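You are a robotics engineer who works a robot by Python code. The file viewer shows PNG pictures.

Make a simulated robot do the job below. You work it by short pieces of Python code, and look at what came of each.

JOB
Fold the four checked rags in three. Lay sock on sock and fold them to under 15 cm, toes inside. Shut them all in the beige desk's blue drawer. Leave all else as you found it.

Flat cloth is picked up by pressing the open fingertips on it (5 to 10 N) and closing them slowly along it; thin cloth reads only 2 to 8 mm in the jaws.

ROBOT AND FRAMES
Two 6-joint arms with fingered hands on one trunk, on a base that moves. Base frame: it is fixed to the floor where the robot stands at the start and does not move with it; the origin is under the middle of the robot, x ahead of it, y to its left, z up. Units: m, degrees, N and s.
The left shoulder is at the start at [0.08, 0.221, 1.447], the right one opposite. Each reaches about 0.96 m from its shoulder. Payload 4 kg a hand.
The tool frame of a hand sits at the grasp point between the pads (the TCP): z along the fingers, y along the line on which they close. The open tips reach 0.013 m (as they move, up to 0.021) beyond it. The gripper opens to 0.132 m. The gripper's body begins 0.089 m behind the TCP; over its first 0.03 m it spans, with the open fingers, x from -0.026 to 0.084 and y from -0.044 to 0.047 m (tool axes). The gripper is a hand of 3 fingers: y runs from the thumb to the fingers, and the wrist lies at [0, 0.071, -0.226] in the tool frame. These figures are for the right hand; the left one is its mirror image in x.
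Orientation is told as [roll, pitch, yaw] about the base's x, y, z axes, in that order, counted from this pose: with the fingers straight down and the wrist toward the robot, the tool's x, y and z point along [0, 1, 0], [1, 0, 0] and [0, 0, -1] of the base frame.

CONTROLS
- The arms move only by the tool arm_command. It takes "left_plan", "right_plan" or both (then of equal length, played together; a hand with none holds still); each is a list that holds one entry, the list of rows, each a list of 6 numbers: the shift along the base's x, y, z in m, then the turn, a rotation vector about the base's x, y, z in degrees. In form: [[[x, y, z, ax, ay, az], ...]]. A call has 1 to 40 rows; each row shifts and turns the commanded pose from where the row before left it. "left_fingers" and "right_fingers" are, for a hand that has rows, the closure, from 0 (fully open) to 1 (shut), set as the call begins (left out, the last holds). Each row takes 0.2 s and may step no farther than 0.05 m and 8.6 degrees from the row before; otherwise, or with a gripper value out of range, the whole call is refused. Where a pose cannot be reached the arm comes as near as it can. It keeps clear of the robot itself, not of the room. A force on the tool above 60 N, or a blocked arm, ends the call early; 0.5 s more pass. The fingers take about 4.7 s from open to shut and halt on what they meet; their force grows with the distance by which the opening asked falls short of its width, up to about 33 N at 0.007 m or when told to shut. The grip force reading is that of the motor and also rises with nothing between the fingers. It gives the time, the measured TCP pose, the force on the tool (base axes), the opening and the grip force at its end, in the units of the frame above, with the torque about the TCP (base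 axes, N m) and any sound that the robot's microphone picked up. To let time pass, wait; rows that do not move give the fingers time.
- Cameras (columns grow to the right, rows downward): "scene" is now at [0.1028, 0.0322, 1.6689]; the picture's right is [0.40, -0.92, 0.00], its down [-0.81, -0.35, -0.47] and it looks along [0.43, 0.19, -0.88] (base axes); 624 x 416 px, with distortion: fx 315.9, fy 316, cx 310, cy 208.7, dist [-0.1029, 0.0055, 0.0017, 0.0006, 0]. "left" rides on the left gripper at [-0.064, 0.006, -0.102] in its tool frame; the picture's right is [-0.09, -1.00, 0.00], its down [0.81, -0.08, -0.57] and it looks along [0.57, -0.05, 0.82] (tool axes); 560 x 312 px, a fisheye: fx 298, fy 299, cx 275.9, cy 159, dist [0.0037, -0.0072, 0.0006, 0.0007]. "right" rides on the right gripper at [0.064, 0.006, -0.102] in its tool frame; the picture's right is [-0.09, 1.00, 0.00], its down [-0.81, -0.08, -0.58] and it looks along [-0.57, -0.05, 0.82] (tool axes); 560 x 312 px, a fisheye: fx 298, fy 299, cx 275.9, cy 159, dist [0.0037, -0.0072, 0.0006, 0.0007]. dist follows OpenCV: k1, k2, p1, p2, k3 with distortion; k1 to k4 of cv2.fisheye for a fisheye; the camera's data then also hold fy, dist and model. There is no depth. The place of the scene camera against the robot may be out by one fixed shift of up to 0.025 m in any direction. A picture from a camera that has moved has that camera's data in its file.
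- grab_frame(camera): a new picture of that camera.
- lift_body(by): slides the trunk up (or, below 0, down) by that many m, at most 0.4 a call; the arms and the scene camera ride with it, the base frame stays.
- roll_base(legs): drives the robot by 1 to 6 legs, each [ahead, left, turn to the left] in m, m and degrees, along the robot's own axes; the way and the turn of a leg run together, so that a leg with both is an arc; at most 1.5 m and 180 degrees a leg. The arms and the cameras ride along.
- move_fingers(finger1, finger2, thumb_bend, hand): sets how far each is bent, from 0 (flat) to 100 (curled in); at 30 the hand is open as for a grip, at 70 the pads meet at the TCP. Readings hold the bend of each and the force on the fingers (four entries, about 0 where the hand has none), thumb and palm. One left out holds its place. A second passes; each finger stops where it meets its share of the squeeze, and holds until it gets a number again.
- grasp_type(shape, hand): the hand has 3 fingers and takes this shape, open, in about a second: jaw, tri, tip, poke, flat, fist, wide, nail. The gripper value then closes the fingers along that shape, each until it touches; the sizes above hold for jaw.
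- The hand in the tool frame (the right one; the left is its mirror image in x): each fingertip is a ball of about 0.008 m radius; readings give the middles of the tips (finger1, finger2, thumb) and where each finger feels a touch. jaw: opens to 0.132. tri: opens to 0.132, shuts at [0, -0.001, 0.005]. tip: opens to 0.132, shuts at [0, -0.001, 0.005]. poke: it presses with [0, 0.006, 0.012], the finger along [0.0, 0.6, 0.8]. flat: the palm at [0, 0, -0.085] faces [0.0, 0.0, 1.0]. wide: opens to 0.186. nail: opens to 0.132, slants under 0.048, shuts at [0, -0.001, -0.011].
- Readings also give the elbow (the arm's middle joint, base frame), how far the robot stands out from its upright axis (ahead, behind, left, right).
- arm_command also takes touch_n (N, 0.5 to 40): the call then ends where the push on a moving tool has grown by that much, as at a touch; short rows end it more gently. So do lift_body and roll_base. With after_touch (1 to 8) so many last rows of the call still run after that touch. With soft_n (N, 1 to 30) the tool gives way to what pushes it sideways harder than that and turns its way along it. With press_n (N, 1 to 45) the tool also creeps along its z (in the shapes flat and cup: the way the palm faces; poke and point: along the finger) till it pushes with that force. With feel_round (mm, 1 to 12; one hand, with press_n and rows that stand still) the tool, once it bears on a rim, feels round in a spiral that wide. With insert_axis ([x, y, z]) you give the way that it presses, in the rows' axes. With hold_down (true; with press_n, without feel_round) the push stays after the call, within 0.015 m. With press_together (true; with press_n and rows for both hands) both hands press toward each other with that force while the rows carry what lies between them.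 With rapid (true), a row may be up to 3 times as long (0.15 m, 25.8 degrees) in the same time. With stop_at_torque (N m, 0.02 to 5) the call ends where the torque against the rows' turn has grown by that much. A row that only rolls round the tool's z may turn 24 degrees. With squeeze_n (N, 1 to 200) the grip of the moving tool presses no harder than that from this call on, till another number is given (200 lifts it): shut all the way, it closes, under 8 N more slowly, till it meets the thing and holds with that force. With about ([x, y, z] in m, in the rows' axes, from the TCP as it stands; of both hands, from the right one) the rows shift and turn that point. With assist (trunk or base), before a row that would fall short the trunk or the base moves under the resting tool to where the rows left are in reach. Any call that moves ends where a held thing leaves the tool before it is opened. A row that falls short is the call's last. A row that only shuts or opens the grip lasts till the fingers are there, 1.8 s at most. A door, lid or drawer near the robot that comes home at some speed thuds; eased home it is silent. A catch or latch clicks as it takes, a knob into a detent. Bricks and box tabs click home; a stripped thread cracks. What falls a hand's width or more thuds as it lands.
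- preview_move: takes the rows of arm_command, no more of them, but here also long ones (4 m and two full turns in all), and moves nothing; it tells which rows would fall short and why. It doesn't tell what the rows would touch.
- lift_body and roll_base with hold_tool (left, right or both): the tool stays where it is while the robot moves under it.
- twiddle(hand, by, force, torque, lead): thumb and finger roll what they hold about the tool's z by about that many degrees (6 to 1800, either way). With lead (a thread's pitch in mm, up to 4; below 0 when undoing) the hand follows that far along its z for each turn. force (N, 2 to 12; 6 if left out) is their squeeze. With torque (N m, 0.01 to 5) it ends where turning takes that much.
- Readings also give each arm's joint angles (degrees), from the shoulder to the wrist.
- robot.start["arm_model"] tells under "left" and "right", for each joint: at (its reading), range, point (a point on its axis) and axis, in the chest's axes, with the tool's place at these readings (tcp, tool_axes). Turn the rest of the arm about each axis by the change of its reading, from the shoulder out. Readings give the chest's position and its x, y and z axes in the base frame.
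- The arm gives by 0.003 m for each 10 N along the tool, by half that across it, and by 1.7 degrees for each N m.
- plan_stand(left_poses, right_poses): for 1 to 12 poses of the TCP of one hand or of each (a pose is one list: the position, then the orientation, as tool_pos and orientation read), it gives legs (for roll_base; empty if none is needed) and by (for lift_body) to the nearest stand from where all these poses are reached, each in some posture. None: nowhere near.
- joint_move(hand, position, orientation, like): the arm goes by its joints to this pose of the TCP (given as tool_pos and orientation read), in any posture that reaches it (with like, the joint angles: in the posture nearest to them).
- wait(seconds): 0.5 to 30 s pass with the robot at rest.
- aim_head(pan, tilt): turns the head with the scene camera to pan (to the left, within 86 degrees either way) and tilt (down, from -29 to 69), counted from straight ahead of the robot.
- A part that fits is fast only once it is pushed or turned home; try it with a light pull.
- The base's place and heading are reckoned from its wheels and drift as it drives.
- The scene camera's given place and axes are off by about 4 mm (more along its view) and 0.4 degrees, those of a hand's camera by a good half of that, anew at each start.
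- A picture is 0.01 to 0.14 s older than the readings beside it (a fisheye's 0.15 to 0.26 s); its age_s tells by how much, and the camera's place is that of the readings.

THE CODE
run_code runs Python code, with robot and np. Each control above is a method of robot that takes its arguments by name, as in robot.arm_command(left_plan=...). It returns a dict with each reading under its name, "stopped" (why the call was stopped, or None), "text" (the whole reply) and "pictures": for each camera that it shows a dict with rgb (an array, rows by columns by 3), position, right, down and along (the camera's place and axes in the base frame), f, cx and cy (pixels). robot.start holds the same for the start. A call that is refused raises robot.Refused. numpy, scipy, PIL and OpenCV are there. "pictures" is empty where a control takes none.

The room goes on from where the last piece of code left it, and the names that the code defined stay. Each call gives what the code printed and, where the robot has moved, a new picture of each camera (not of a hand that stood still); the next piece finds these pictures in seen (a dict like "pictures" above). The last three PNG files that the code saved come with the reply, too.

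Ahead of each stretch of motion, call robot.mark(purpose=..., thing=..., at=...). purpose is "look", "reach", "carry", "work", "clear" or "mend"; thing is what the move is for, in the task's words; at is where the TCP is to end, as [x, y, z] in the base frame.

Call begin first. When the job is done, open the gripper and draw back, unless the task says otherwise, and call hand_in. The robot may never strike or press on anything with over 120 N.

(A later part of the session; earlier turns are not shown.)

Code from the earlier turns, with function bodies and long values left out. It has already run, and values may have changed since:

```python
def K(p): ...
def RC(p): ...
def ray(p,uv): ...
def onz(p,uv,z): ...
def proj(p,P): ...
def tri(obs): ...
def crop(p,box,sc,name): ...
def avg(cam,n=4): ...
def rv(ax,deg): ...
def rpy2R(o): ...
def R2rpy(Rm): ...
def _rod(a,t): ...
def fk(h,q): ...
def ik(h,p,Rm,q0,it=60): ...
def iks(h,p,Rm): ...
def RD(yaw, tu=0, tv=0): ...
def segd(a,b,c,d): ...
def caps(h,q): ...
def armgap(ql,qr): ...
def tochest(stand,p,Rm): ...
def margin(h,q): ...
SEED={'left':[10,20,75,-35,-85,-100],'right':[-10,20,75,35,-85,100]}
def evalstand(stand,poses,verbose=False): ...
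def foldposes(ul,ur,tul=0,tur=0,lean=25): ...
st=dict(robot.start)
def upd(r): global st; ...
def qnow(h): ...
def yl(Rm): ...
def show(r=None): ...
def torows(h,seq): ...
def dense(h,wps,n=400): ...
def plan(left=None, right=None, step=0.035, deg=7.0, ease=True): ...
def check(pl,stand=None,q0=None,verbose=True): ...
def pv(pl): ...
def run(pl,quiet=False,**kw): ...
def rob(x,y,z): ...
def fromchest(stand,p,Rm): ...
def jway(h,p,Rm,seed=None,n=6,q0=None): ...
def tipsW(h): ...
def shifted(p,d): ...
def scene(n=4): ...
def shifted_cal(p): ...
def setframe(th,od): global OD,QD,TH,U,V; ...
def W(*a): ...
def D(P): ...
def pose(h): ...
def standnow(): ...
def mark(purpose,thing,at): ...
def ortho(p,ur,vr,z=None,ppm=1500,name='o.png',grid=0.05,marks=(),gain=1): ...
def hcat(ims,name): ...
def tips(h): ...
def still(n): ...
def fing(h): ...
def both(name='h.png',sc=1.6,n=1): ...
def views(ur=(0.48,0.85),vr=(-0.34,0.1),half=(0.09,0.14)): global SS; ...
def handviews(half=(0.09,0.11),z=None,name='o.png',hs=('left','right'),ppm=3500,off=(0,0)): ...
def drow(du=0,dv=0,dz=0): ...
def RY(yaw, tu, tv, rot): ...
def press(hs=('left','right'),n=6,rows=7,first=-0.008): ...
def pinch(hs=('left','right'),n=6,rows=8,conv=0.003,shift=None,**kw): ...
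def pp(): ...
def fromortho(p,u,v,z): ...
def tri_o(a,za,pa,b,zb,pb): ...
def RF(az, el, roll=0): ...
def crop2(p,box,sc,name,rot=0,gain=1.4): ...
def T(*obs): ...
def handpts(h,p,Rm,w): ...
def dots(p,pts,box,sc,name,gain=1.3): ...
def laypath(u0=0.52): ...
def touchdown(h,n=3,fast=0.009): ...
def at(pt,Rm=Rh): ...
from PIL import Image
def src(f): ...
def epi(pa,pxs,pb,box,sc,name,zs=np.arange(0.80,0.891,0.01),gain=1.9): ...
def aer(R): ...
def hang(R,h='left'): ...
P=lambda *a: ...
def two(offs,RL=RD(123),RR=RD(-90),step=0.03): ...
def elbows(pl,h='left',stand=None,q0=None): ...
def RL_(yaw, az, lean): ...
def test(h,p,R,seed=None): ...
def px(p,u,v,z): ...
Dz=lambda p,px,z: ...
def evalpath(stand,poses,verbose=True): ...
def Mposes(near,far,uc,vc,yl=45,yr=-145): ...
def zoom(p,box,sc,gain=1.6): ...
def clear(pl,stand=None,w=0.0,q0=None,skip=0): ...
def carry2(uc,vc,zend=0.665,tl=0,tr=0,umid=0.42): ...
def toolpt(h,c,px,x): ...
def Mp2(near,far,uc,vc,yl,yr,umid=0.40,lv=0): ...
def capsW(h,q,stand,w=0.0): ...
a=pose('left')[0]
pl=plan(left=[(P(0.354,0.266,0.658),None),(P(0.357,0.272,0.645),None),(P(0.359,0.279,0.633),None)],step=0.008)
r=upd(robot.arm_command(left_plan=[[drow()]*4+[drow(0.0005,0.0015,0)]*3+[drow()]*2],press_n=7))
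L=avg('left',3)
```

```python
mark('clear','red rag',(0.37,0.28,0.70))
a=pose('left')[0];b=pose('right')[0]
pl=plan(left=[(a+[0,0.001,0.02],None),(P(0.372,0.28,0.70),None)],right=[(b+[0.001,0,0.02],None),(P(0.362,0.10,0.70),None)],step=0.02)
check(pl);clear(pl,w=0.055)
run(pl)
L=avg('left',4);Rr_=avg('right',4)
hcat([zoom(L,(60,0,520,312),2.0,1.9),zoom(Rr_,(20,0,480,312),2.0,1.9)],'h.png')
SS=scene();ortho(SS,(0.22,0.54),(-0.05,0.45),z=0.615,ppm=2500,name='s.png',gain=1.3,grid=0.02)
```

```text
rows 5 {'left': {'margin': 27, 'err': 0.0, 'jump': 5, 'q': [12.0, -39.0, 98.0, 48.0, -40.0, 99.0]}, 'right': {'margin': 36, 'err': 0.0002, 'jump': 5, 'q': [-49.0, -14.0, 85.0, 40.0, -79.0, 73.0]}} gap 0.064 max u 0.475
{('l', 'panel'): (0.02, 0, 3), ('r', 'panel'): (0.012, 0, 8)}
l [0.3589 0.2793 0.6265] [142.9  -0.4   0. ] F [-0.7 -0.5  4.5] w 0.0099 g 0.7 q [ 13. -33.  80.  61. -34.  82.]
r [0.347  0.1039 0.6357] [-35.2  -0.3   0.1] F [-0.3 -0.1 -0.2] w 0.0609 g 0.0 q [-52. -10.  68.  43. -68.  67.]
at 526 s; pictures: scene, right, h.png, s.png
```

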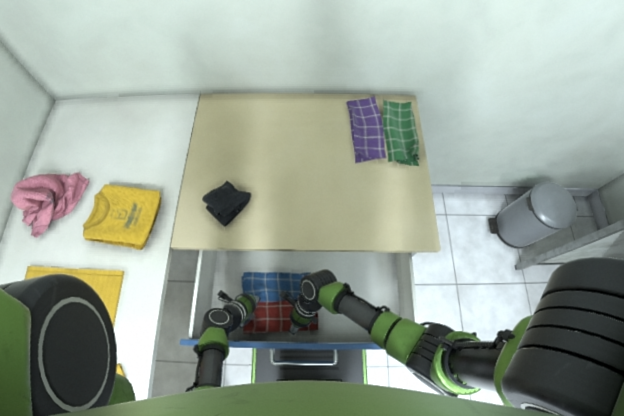

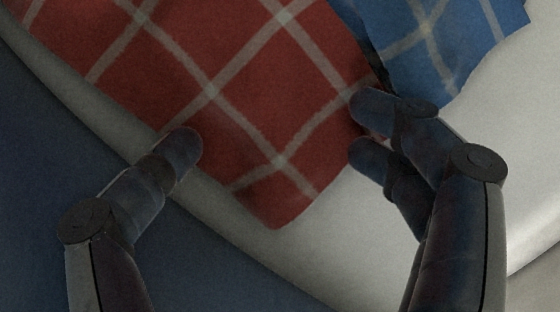

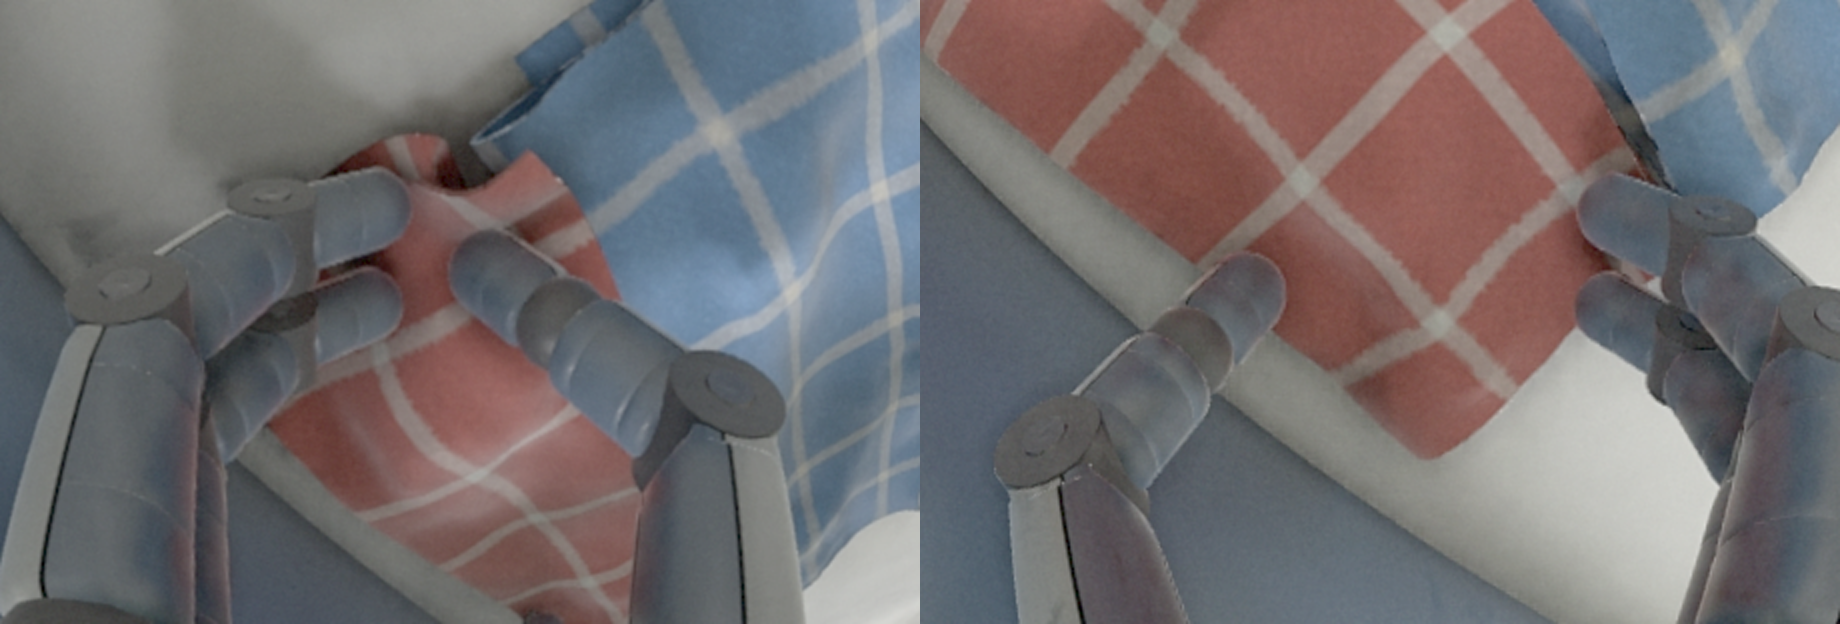

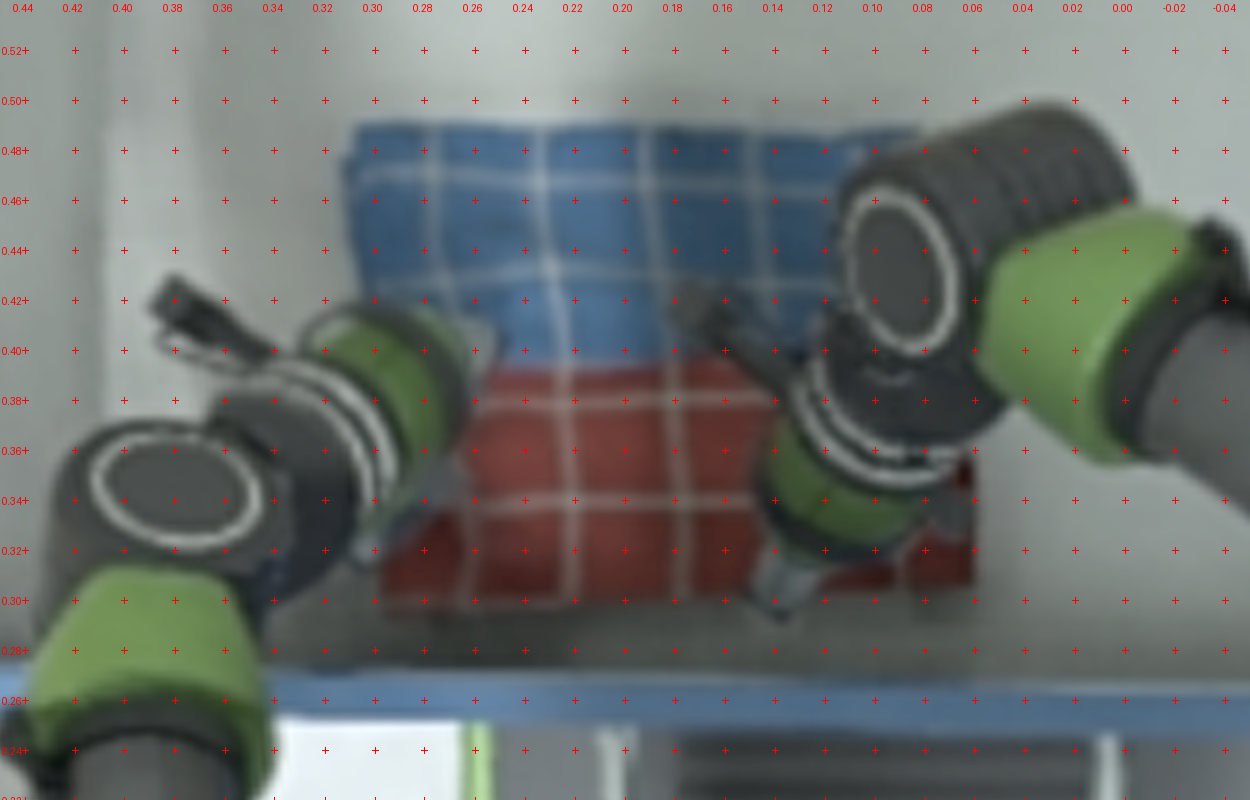

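```python
print(st.get('text','')[:700])
a=pose('left')[0]
for wp in ([(a+[0,0.001,0.02],None),(P(0.372,0.28,0.70),None)],[(a+[0,-0.005,0.012],None),(P(0.372,0.26,0.70),None)],[(a+[0,-0.002,0.012],RD(146)),(P(0.372,0.26,0.70),RD(148))]):
    pl=plan(left=wp,step=0.02);pv(pl);print(elbows(pl))
```

```text
clock: 526.3
left_tool_pos: [0.2298, 0.3936, 0.6265]
left_orientation: [-0.2, 0.3, 164.3]
left_wrist_force: [-0.5, -0.7, 4.5]
left_moment: [-0.01, -0.11, 0.0]
left_grip_width: 0.0099
left_finger_force: 0.7
left_shape: jaw
left_bend: [67.0, 67.0, 67.0]
left_finger forces: [0.0, 0.1, 0.1, 0.0, 0.0, 0.1]
left_fingertips: [[-0.0121, 0.013, 0.0047], [0.0122, 0.0122, 0.0056], [0.0004, -0.0131, 0.0044]]
left_joint angles: [12.7, -33.1, 0.0, 80.2, 61.0, -34.1, 81.9]
left_elbow: [-0.026, 0.287, 1.113]
left hand out of reach, approached as far as the arm can: row 1 (row 1: the arm would meet the robot's body; short by 0.008 m and 0.0 degrees)
right_tool_pos: [0.2827, 0.2259, 0.6357]
right_orientation:
left hand would fall short: row 1, 2 (row 1: the arm would meet the robot's body; short by 0.009 m and 0.0 degrees; another posture of the arm reaches the last pose; with assist the robot looks for a place from which the rows are in reach)
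left fingertips at the last pose, as now bent (base frame): [[0.232, 0.415, 0.694], [0.226, 0.392, 0.694], [0.254, 0.396, 0.695]]
[([14.0, -34.0, 83.0], [-0.095, 0.177, -0.332]), ([14.0, -36.0, 88.0], [-0.106, 0.174, -0.325]), ([13.0, -38.0, 92.0], [-0.115, 0.175, -0.32]), ([12.0, -39.0, 96.0], [-0.122, 0.178, -0.316]), ([11.0, -39.0, 98.0], [-0.126, 0.179, -0.314])]
every row is in reach
left fingertips at the last pose, as now bent (base frame): [[0.24, 0.396, 0.694], [0.233, 0.373, 0.694], [0.262, 0.378, 0.695]]
[([9.0, -34.0, 83.0], [-0.098, 0.191, -0.332]), ([3.0, -36.0, 87.0], [-0.111, 0.209, -0.326]), ([-1.0, -38.0, 92.0], [-0.12, 0.224, -0.32]), ([-5.0, -39.0, 96.0], [-0.126, 0.237, -0.316]), ([-6.0, -39.0, 98.0], [-0.129, 0.242, -0.314])]
every row is in reach
left fingertips at the last pose, as now bent (base frame): [[0.238, 0.396, 0.694], [0.234, 0.372, 0.694], [0.262, 0.379, 0.695]]
[([9.0, -34.0, 82.0], [-0.098, 0.191, -0.332]), ([3.0, -36.0, 88.0], [-0.112, 0.212, -0.325]), ([-4.0, -38.0, 92.0], [-0.12, 0.232, -0.32]), ([-9.0, -39.0, 96.0], [-0.126, 0.251, -0.315]), ([-11.0, -40.0, 99.0], [-0.127, 0.26, -0.313])]
at 526 s; pictures: scene
```

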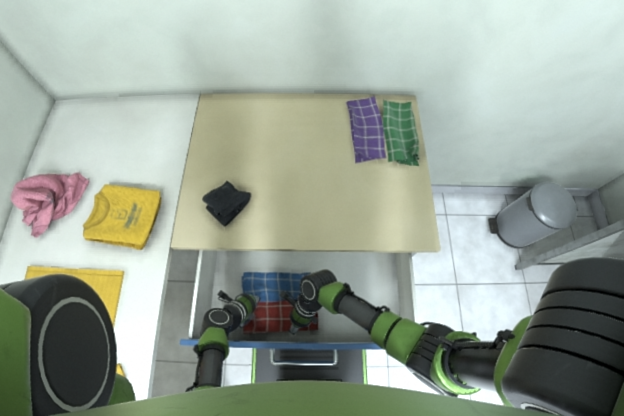

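```python
a=pose('left')[0];b=pose('right')[0]
pl=plan(left=[(a+[0,-0.002,0.012],RD(146)),(P(0.372,0.26,0.70),RD(146))],right=[(b+[0.001,0,0.012],None),(P(0.362,0.10,0.70),None)],step=0.02)
check(pl);clear(pl,w=0.055);r=pv(pl)
if 'every row' in r['text']:
    run(pl)
L=avg('left',4);Rr_=avg('right',4)
hcat([zoom(L,(60,0,520,312),2.0,1.9),zoom(Rr_,(20,0,480,312),2.0,1.9)],'h.png')
handviews(half=(0.08,0.09),ppm=4500,z=0.616,off=(0.0,0))
```

```text
rows 5 {'left': {'margin': 27, 'err': 0.0002, 'jump': 11, 'q': [-9.0, -39.0, 99.0, 37.0, -27.0, 127.0]}, 'right': {'margin': 36, 'err': 0.0001, 'jump': 5, 'q': [-48.0, -14.0, 85.0, 40.0, -79.0, 73.0]}} gap 0.049 max u 0.475
{('l', 'panel'): (0.02, 0, 7), ('r', 'panel'): (0.014, 0, 8)}
every row is in reach
left fingertips at the last pose, as now bent (base frame): [[0.239, 0.396, 0.694], [0.234, 0.373, 0.694], [0.262, 0.379, 0.695]]
right fingertips at the last pose, as now bent (base frame): [[0.339, 0.23, 0.694], [0.333, 0.206, 0.694], [0.259, 0.237, 0.695]]
STOPPED: stopped in row 4 (left hand): the held thing left the tool; the commanded pose is now the measured one
l [0.3692 0.2647 0.6854] [146.    0.1  -0.1] F [ 0.1  0.3 -0.5] w 0.0187 g 0.0 q [ -6. -39.  95.  42. -26. 119.]
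r [0.3585 0.1009 0.6879] [-35.2  -0.2   0.1] F [-0.7 -0.6 -0.2] w 0.0609 g 0.0 q [-49. -14.  82.  41. -77.  72.]
at 528 s; pictures: scene, right, left, h.png, o.png
```

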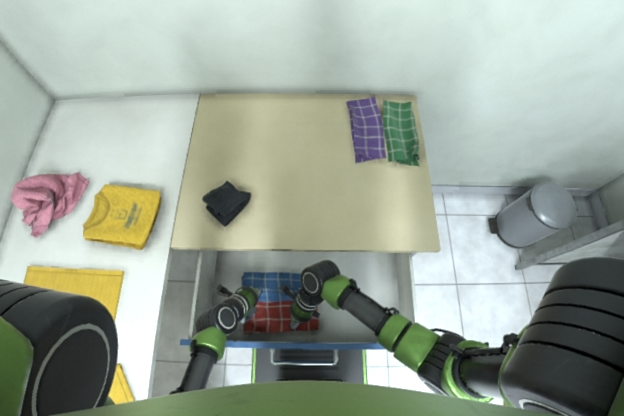

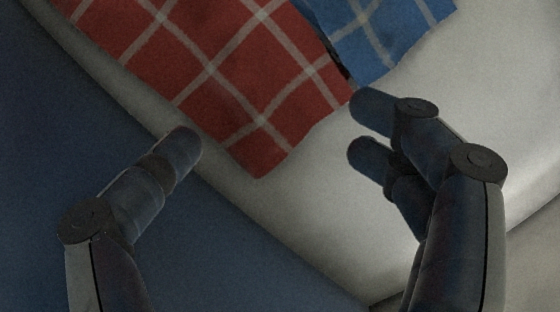

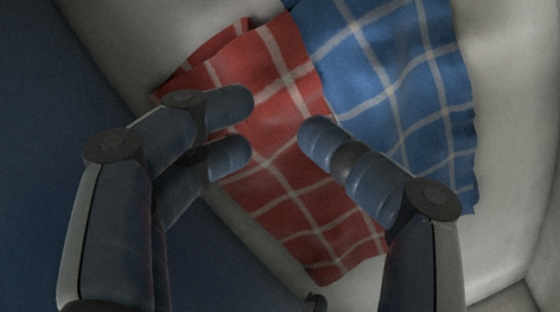

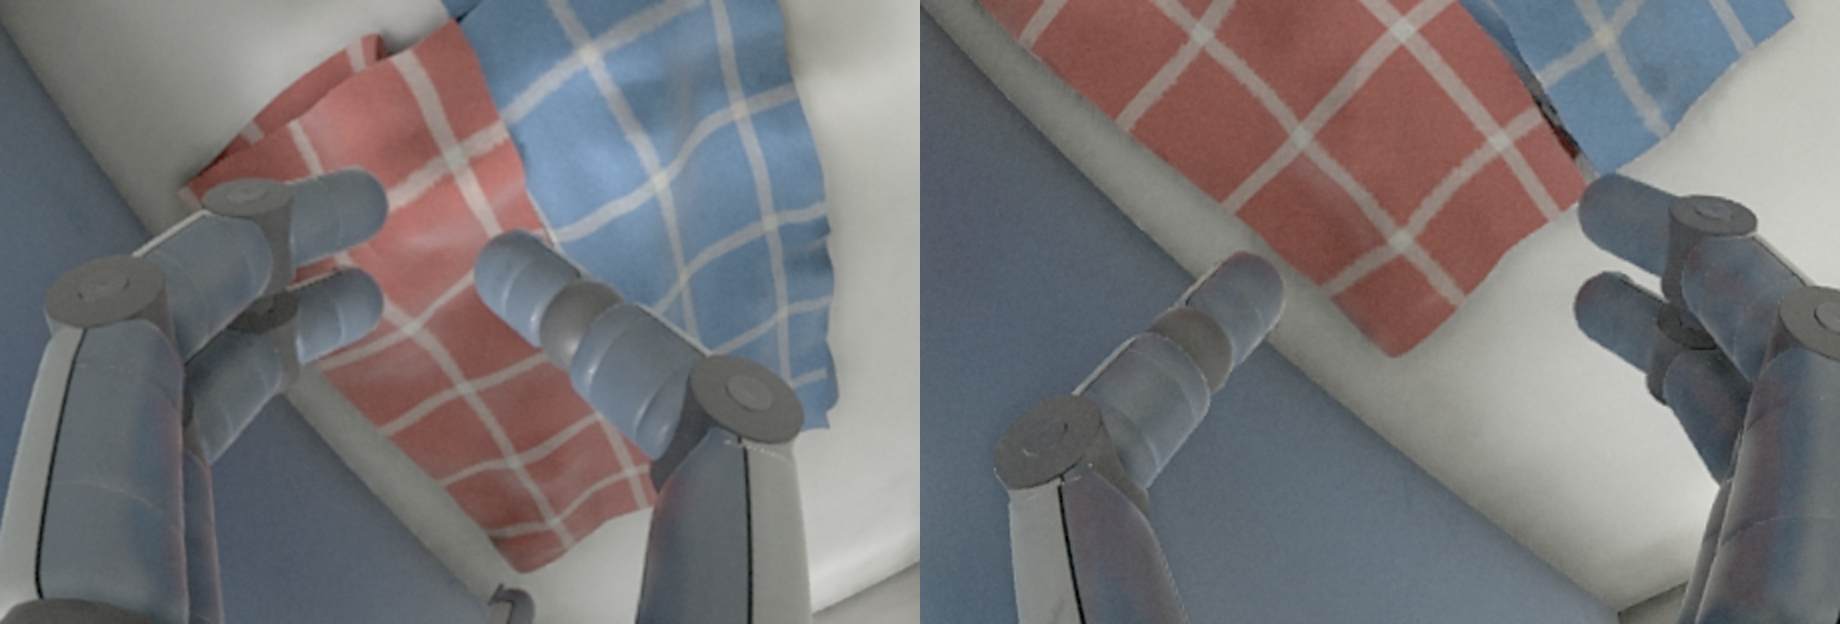

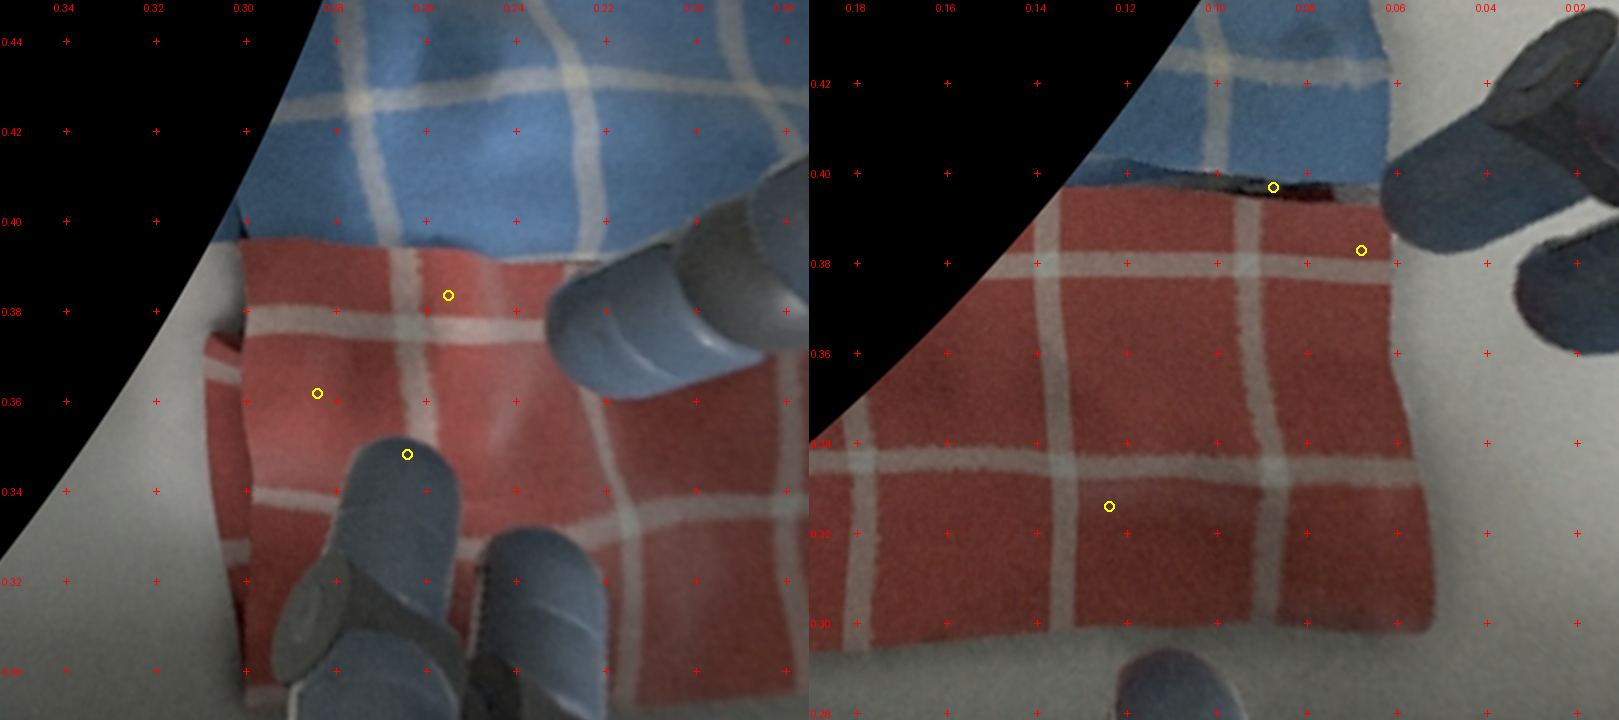

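```python
def ev1(h,stand,poses,q=None):
    q=SEED[h] if q is None else q;out=[]
    for p,R in poses:
        q,e=ik(h,*tochest(stand,np.array(p,float),R),q,it=80);el=fk(h,q)[2][2]
        out.append('%s m%d q%s el(%.2f,%.2f)'%(np.round(p,2).tolist(),margin(h,q) if e<1e-3 else -1,q.round().astype(int).tolist(),el[0],el[1]))
    print('\n'.join(out))
s0=standnow()
for s in (s0,(s0[0],s0[1],0,1.52)):
  print(s)
  ev1('left',s,[((0.66,0.335,0.885),RD(50)),((0.66,0.335,0.82),RD(50)),((0.63,0.335,0.89),RD(45,-8)),((0.5,0.34,0.88),RD(25,-15)),((0.41,0.34,0.80),RD(5,-12)),((0.39,0.345,0.70),RD(0,-3)),((0.39,0.35,0.63),RD(0))])
  ev1('left',s,[((0.66,0.335,0.885),RD(-130)),((0.66,0.335,0.82),RD(-130)),((0.63,0.335,0.89),RD(-125)),((0.5,0.34,0.88),RD(-110)),((0.41,0.33,0.80),RD(-95)),((0.39,0.335,0.63),RD(-90))])
```

```text
(0.17022318958918373, 0.09053310366695408, -0.1880631189769938, 1.4471)
[0.66, 0.34, 0.88] m-1 q[10, 13, 88, 32, -115, 54] el(0.20,0.24)
[0.66, 0.34, 0.82] m-1 q[10, 13, 76, 28, -115, 47] el(0.20,0.24)
[0.63, 0.34, 0.89] m-1 q[11, 4, 100, 29, -115, 45] el(0.14,0.23)
[0.5, 0.34, 0.88] m-1 q[14, -18, 121, 13, -115, 15] el(-0.00,0.20)
[0.41, 0.34, 0.8] m1 q[11, -29, 115, -2, -113, -7] el(-0.07,0.19)
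[0.39, 0.34, 0.7] m9 q[10, -22, 91, -6, -106, -10] el(-0.02,0.20)
[0.39, 0.35, 0.63] m18 q[11, -14, 70, -7, -96, -9] el(0.03,0.21)
[0.66, 0.34, 0.88] m-1 q[-4, 5, 101, -32, -81, 172] el(0.15,0.22)
[0.66, 0.34, 0.82] m-1 q[-4, 5, 90, -33, -72, 172] el(0.15,0.22)
[0.63, 0.34, 0.89] m-1 q[-4, 2, 106, -34, -85, 172] el(0.13,0.22)
[0.5, 0.34, 0.88] m-1 q[-4, -13, 120, -38, -93, 172] el(0.03,0.22)
[0.41, 0.33, 0.8] m-1 q[-4, -18, 111, -40, -92, 172] el(-0.00,0.23)
[0.39, 0.34, 0.63] m-1 q[-4, -1, 62, -43, -71, 172] el(0.11,0.22)
(0.17022318958918373, 0.09053310366695408, 0, 1.52)
[0.66, 0.34, 0.88] m-1 q[10, 13, 74, 28, -115, 46] el(0.20,0.24)
[0.66, 0.34, 0.82] m9 q[10, 17, 58, 26, -106, 40] el(0.22,0.24)
[0.63, 0.34, 0.89] m-1 q[11, 4, 88, 25, -115, 39] el(0.14,0.23)
[0.5, 0.34, 0.88] m0 q[13, -18, 108, 12, -115, 12] el(0.00,0.20)
[0.41, 0.34, 0.8] m13 q[11, -26, 100, -2, -102, -6] el(-0.05,0.20)
[0.39, 0.34, 0.7] m21 q[10, -15, 72, -6, -93, -8] el(0.02,0.21)
[0.39, 0.35, 0.63] m36 q[11, -1, 41, -7, -79, -7] el(0.11,0.23)
[0.66, 0.34, 0.88] m-1 q[-4, 6, 88, -33, -71, 172] el(0.15,0.21)
[0.66, 0.34, 0.82] m-1 q[-5, 9, 74, -36, -62, 172] el(0.18,0.21)
[0.63, 0.34, 0.89] m-1 q[-5, 3, 93, -35, -76, 172] el(0.13,0.22)
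[0.5, 0.34, 0.88] m-1 q[-5, -11, 106, -38, -84, 172] el(0.04,0.22)
[0.41, 0.33, 0.8] m-1 q[-5, -13, 94, -40, -83, 172] el(0.03,0.22)
[0.39, 0.34, 0.63] m-1 q[-14, 23, 13, -52, -55, 172] el(0.25,0.18)
at 528 s; pictures: none, as the robot has not moved
```

```python
for s in ((0.07,0.095,0,1.447),(0.10,0.095,0,1.447),(s0[0],s0[1],0,1.535)):
  print(s)
  ev1('left',s,[((0.66,0.335,0.885),RD(50)),((0.66,0.335,0.82),RD(50)),((0.63,0.335,0.875),RD(45,-5)),((0.5,0.34,0.865),RD(25,-10)),((0.41,0.34,0.80),RD(5,-8)),((0.39,0.345,0.70),RD(0,-3)),((0.39,0.35,0.63),RD(0))])
  ev1('left',s,[((0.63,0.335,0.875),RD(55)),((0.5,0.34,0.865),RD(72)),((0.41,0.33,0.80),RD(88,0,-5)),((0.39,0.335,0.63),RD(90,0,-5))])
```

```text
(0.07, 0.095, 0, 1.447)
[0.66, 0.34, 0.88] m-1 q[8, 30, 62, 30, -115, 51] el(0.30,0.25)
[0.66, 0.34, 0.82] m7 q[8, 33, 45, 27, -108, 44] el(0.31,0.25)
[0.63, 0.34, 0.88] m-1 q[8, 21, 74, 28, -115, 45] el(0.25,0.24)
[0.5, 0.34, 0.86] m-1 q[9, 0, 102, 15, -115, 22] el(0.11,0.23)
[0.41, 0.34, 0.8] m-1 q[6, -12, 102, 0, -115, -1] el(0.04,0.22)
[0.39, 0.34, 0.7] m6 q[6, -8, 80, -4, -109, -6] el(0.07,0.22)
[0.39, 0.35, 0.63] m18 q[6, 1, 55, -4, -97, -5] el(0.13,0.23)
[0.63, 0.34, 0.88] m-1 q[9, 23, 70, 32, -115, 56] el(0.26,0.25)
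[0.5, 0.34, 0.86] m-1 q[14, 0, 99, 38, -115, 71] el(0.12,0.23)
[0.41, 0.33, 0.8] m16 q[14, -16, 105, 34, -98, 76] el(0.01,0.20)
[0.39, 0.34, 0.63] m41 q[16, -9, 68, 35, -73, 59] el(0.06,0.21)
(0.1, 0.095, 0, 1.447)
[0.66, 0.34, 0.88] m-1 q[8, 24, 71, 31, -115, 52] el(0.27,0.25)
[0.66, 0.34, 0.82] m2 q[8, 26, 57, 28, -112, 46] el(0.27,0.25)
[0.63, 0.34, 0.88] m-1 q[8, 16, 81, 28, -115, 46] el(0.22,0.24)
[0.5, 0.34, 0.86] m-1 q[9, -5, 107, 15, -115, 21] el(0.09,0.22)
[0.41, 0.34, 0.8] m-1 q[7, -16, 106, 0, -115, -2] el(0.01,0.21)
[0.39, 0.34, 0.7] m6 q[6, -12, 84, -4, -108, -6] el(0.04,0.22)
[0.39, 0.35, 0.63] m17 q[7, -3, 61, -5, -97, -6] el(0.09,0.22)
[0.63, 0.34, 0.88] m-1 q[9, 18, 78, 33, -115, 57] el(0.23,0.24)
[0.5, 0.34, 0.86] m-1 q[15, -4, 104, 38, -115, 70] el(0.09,0.22)
[0.41, 0.33, 0.8] m16 q[16, -21, 108, 33, -98, 74] el(-0.01,0.19)
[0.39, 0.34, 0.63] m41 q[18, -13, 71, 34, -74, 57] el(0.03,0.20)
(0.17022318958918373, 0.09053310366695408, 0, 1.535)
[0.66, 0.34, 0.88] m0 q[10, 14, 71, 27, -115, 45] el(0.20,0.24)
[0.66, 0.34, 0.82] m12 q[10, 18, 54, 25, -103, 39] el(0.23,0.25)
[0.63, 0.34, 0.88] m1 q[10, 6, 79, 24, -114, 38] el(0.16,0.23)
[0.5, 0.34, 0.86] m0 q[12, -14, 100, 11, -115, 13] el(0.02,0.21)
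[0.41, 0.34, 0.8] m11 q[10, -23, 95, -2, -104, -5] el(-0.03,0.20)
[0.39, 0.34, 0.7] m24 q[10, -13, 67, -6, -90, -8] el(0.03,0.21)
[0.39, 0.35, 0.63] m27 q[11, 4, 29, -7, -72, -6] el(0.14,0.23)
[0.63, 0.34, 0.88] m2 q[11, 8, 76, 29, -113, 49] el(0.17,0.24)
[0.5, 0.34, 0.86] m6 q[19, -13, 97, 33, -108, 56] el(0.03,0.20)
[0.41, 0.33, 0.8] m27 q[23, -26, 96, 31, -87, 59] el(-0.04,0.17)
[0.39, 0.34, 0.63] m42 q[28, -8, 44, 36, -60, 37] el(0.07,0.21)
at 528 s; pictures: none, as the robot has not moved
```

```python
mark('reach','socks',(0.66,0.335,0.82))
r=upd(robot.lift_body(by=0.09));show(r);print(standnow())
pl=plan(left=[(P(0.41,0.275,0.85),RD(135)),(P(0.50,0.30,0.895),RD(108,-4)),(P(0.60,0.325,0.90),RD(72,-9)),(P(0.655,0.335,0.89),RD(50,-7))])
check(pl);clear(pl,w=0.09);r=pv(pl);print([e[1][:2] for e in elbows(pl)])
```

```text
l [0.3693 0.2651 0.7753] [145.9   0.1  -0.1] F [ 0.2  0.2 -0.7] w 0.0187 g 0.0 q [ -6. -39.  95.  42. -26. 119.]
r [0.3584 0.1007 0.7773] [-35.2  -0.2   0.2] F [ 0.1 -0.6 -0.1] w 0.0609 g 0.0 q [-49. -14.  82.  41. -77.  72.]
(0.17035278284920372, 0.09058972157010658, -0.1880631189769938, 1.5374)
rows 16 {'left': {'margin': 4, 'err': 0.0001, 'jump': 10, 'q': [11.0, 8.0, 79.0, 27.0, -111.0, 42.0]}} gap 0.056 max u 0.724
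{}
every row is in reach
left fingertips at the last pose, as now bent (base frame): [[0.503, 0.566, 0.888], [0.48, 0.573, 0.885], [0.48, 0.536, 0.885]]
[[-0.13, 0.229], [-0.132, 0.208], [-0.122, 0.193], [-0.108, 0.185], [-0.088, 0.182], [-0.063, 0.184], [-0.036, 0.189], [-0.014, 0.195], [0.01, 0.202], [0.034, 0.208], [0.057, 0.215], [0.077, 0.22], [0.104, 0.226], [0.132, 0.232], [0.157, 0.236], [0.167, 0.237]]
at 529 s; pictures: scene, right, left
```

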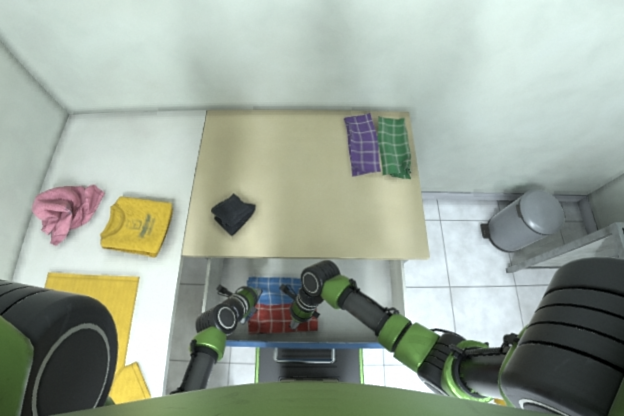

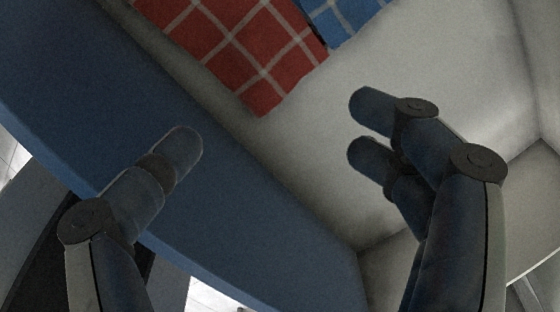

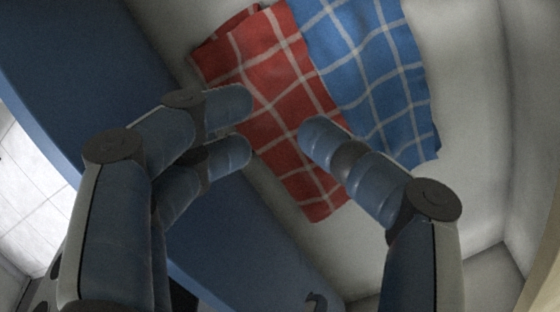

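```python
pl=plan(left=[(P(0.41,0.263,0.85),RD(135)),(P(0.50,0.285,0.895),RD(108,-4)),(P(0.60,0.32,0.90),RD(72,-9)),(P(0.655,0.335,0.89),RD(50,-7))])
check(pl);r=pv(pl);print(min(e[1][1] for e in elbows(pl)))
if 'every row' in r['text']:
    run(pl,left_fingers=0.27)
    L=avg('left',10)
    Image.fromarray(zoom(L,(60,0,520,312),3.2,2.2)).save('h.png')
    ortho(L,(0.56,0.76),(0.23,0.45),z=0.812,ppm=4500,name='o.png',grid=0.02,gain=2.2,marks=tips('left'))
```

```text
rows 16 {'left': {'margin': 4, 'err': 0.0001, 'jump': 9, 'q': [11.0, 8.0, 79.0, 27.0, -111.0, 42.0]}} gap 0.054 max u 0.724
every row is in reach
left fingertips at the last pose, as now bent (base frame): [[0.503, 0.566, 0.888], [0.48, 0.573, 0.885], [0.48, 0.536, 0.885]]
0.195
l [0.6553 0.3346 0.8899] [50.2 -7.   0.1] F [-0.2  0.4  0.1] w 0.0968 g 0.0 q [  11.    8.   80.   28. -112.   42.]
r [0.3592 0.1007 0.7776] [-35.2  -0.2   0.1] F [-0.1 -0.2 -0.1] w 0.0609 g 0.0 q [-49. -14.  82.  41. -77.  72.]
at 533 s; pictures: scene, left, h.png, o.png
```

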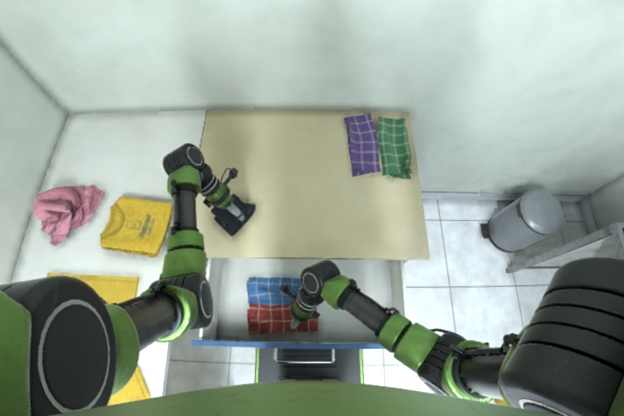

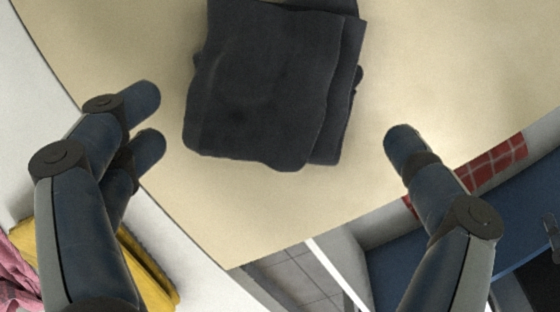

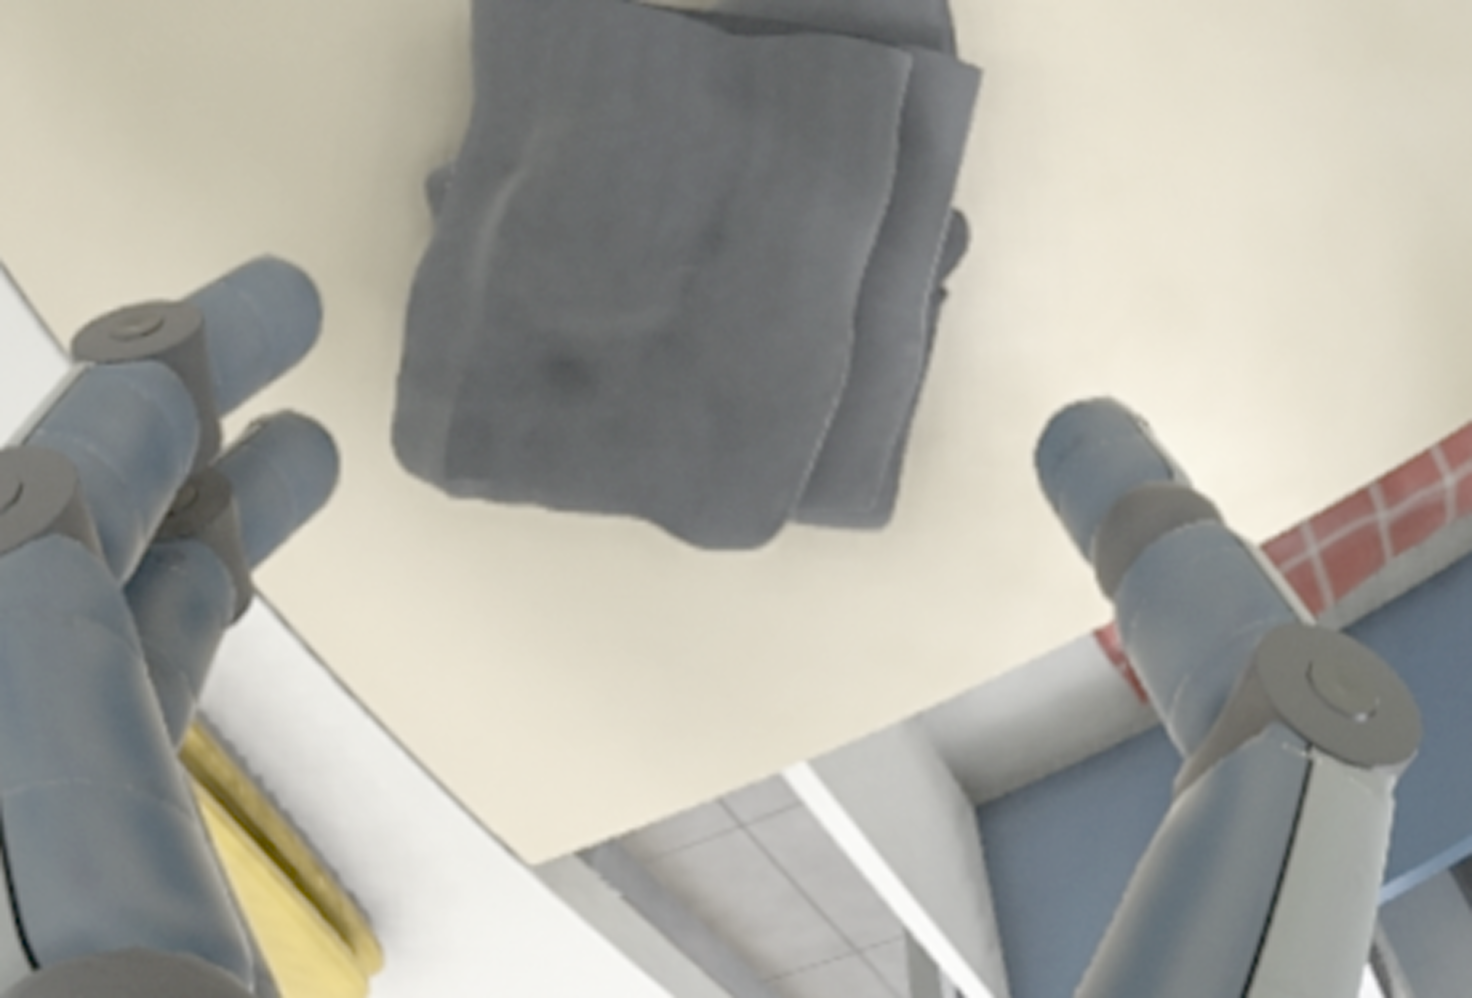

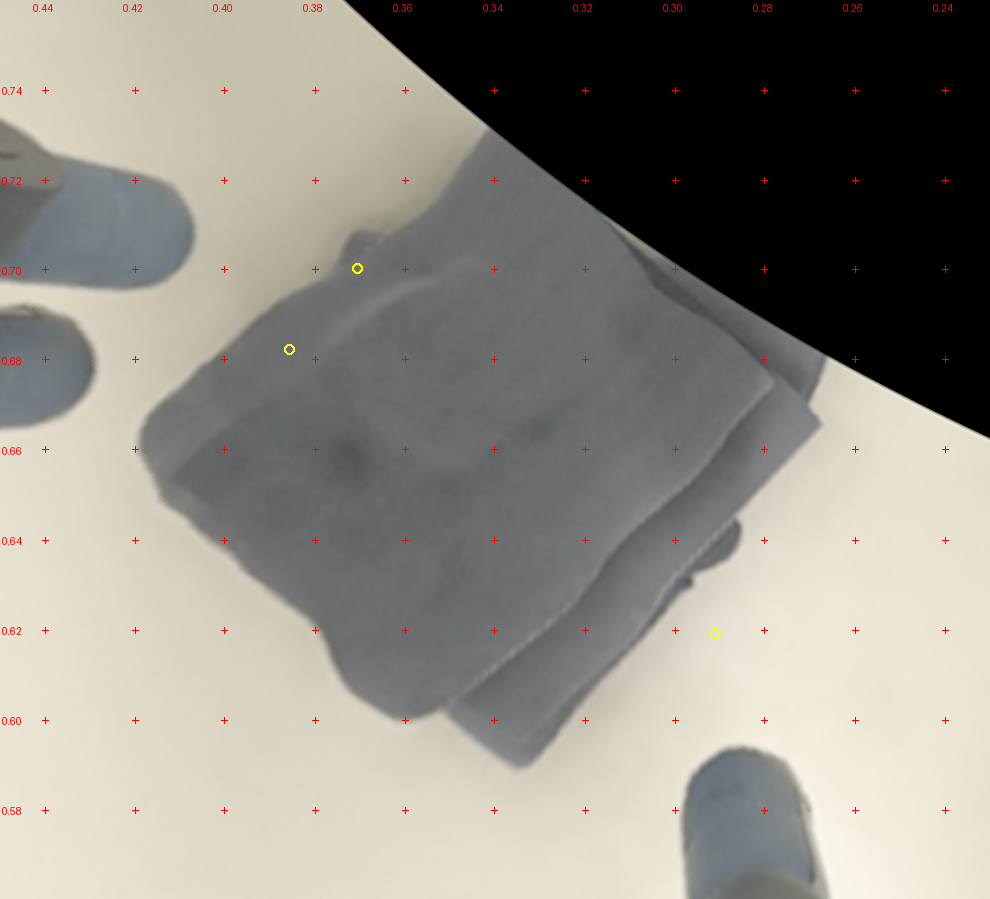

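```python
pl=plan(left=[(P(0.655,0.339,0.865),RD(48,-2)),(P(0.655,0.339,0.838),RD(47))],step=0.016)
check(pl);r=pv(pl)
if 'every row' in r['text']:
    run(pl,left_fingers=0.41)
    press(hs=('left',),n=8,rows=7,first=-0.006)
    L=avg('left',4)
    Image.fromarray(zoom(L,(40,0,540,312),3.0,2.2)).save('h.png')
```

```text
rows 5 {'left': {'margin': 3, 'err': 0.0, 'jump': 5, 'q': [10.0, 16.0, 60.0, 24.0, -108.0, 38.0]}} gap 0.188 max u 0.756
every row is in reach
left fingertips at the last pose, as now bent (base frame): [[0.515, 0.605, 0.833], [0.493, 0.614, 0.833], [0.462, 0.504, 0.834]]
l [0.6554 0.3391 0.8385] [46.9  0.1  0.1] F [ 0.1  0.4 -0.2] w 0.0777 g 0.1 q [  10.   15.   60.   24. -108.   38.]
r [0.3592 0.1007 0.7775] [-35.2  -0.2   0.1] F [-0.1 -0.3 -0.1] w 0.0609 g 0.1 q [-49. -14.  82.  41. -77.  72.]
l [0.6554 0.3391 0.8173] [46.9 -0.1 -0. ] F [0.1 0.5 3.4] w 0.0781 g 0.1 q [  10.   17.   54.   23. -104.   36.]
r [0.359  0.1006 0.7775] [-35.2  -0.2   0.1] F [-0.1 -0.2 -0.2] w 0.0609 g 0.0 q [-49. -14.  82.  41. -77.  72.]
at 537 s; pictures: scene, left, h.png
```

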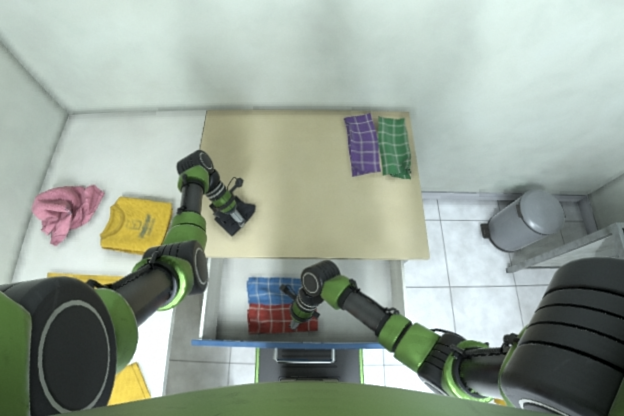

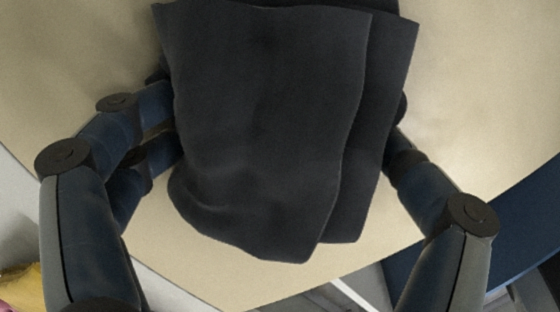

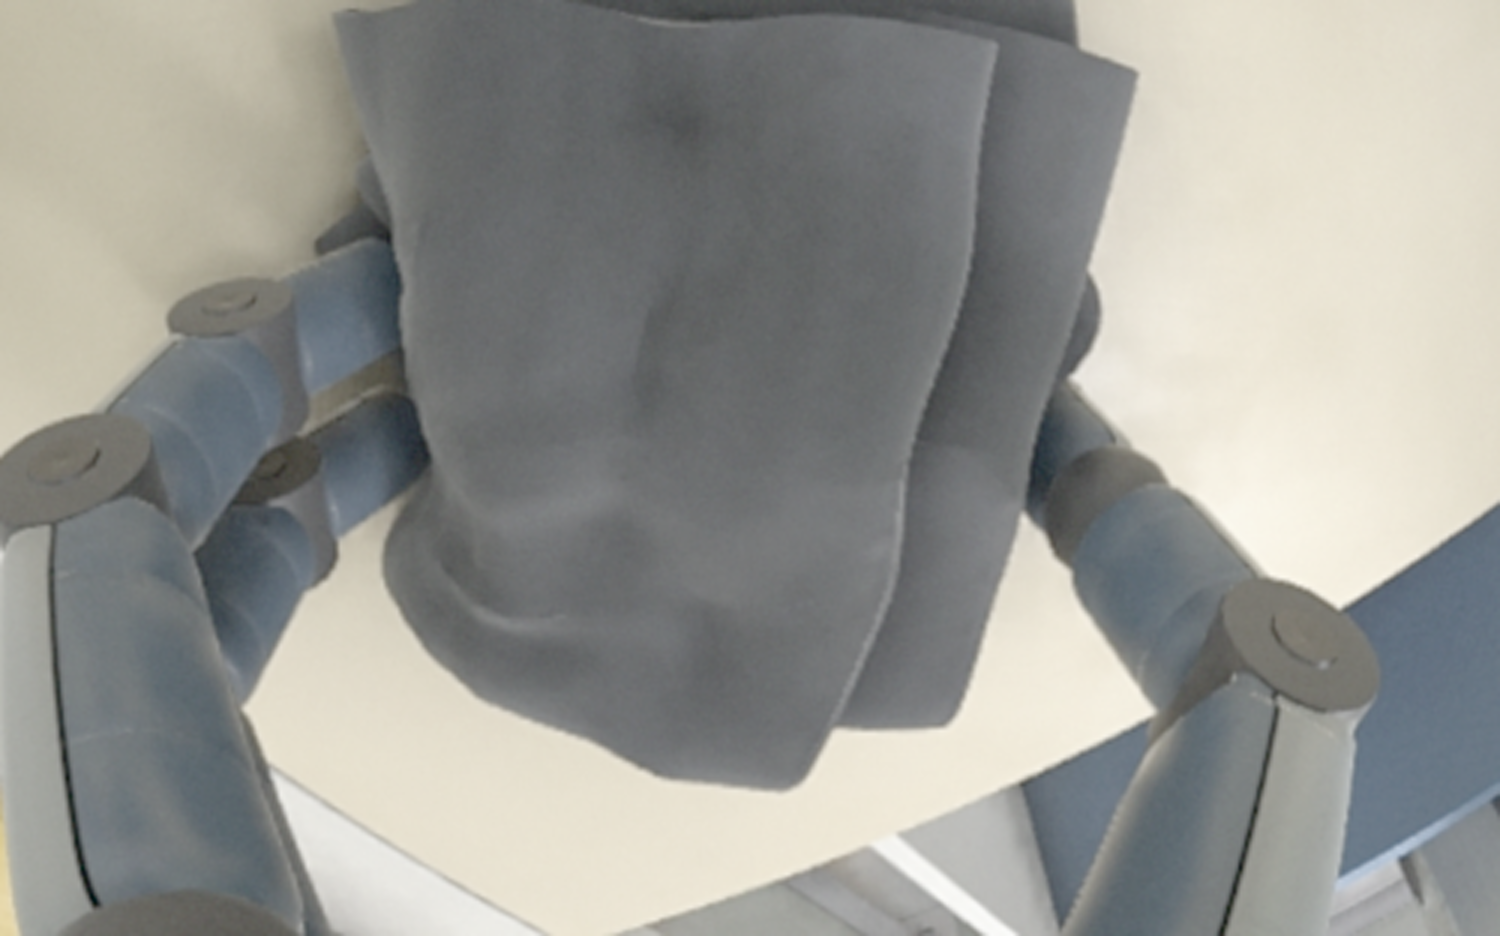

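```python
r=upd(robot.arm_command(left_plan=still(13),left_fingers=1,press_n=6,squeeze_n=10));show(r)
L=avg('left',4)
Image.fromarray(zoom(L,(40,0,540,312),3.0,2.2)).save('h.png')
SS=scene(6);Image.fromarray(zoom(SS,(190,170,280,250),10,1.8)).save('a.png')
print(st['left_fingertips'])
```

```text
l [0.6561 0.3392 0.8152] [46.9 -0.3 -0. ] F [0.8 1.2 6.4] w 0.0262 g 9.9 q [  10.   17.   53.   23. -103.   36.]
r [0.359  0.1006 0.7776] [-35.2  -0.2   0.1] F [-0.1 -0.3  0. ] w 0.0609 g 0.1 q [-49. -14.  82.  41. -77.  72.]
[[-0.0116, 0.0241, 0.0043], [0.0116, 0.016, 0.0047], [0.0002, -0.0184, 0.0031]]
at 551 s; pictures: scene, left, h.png, a.png
```

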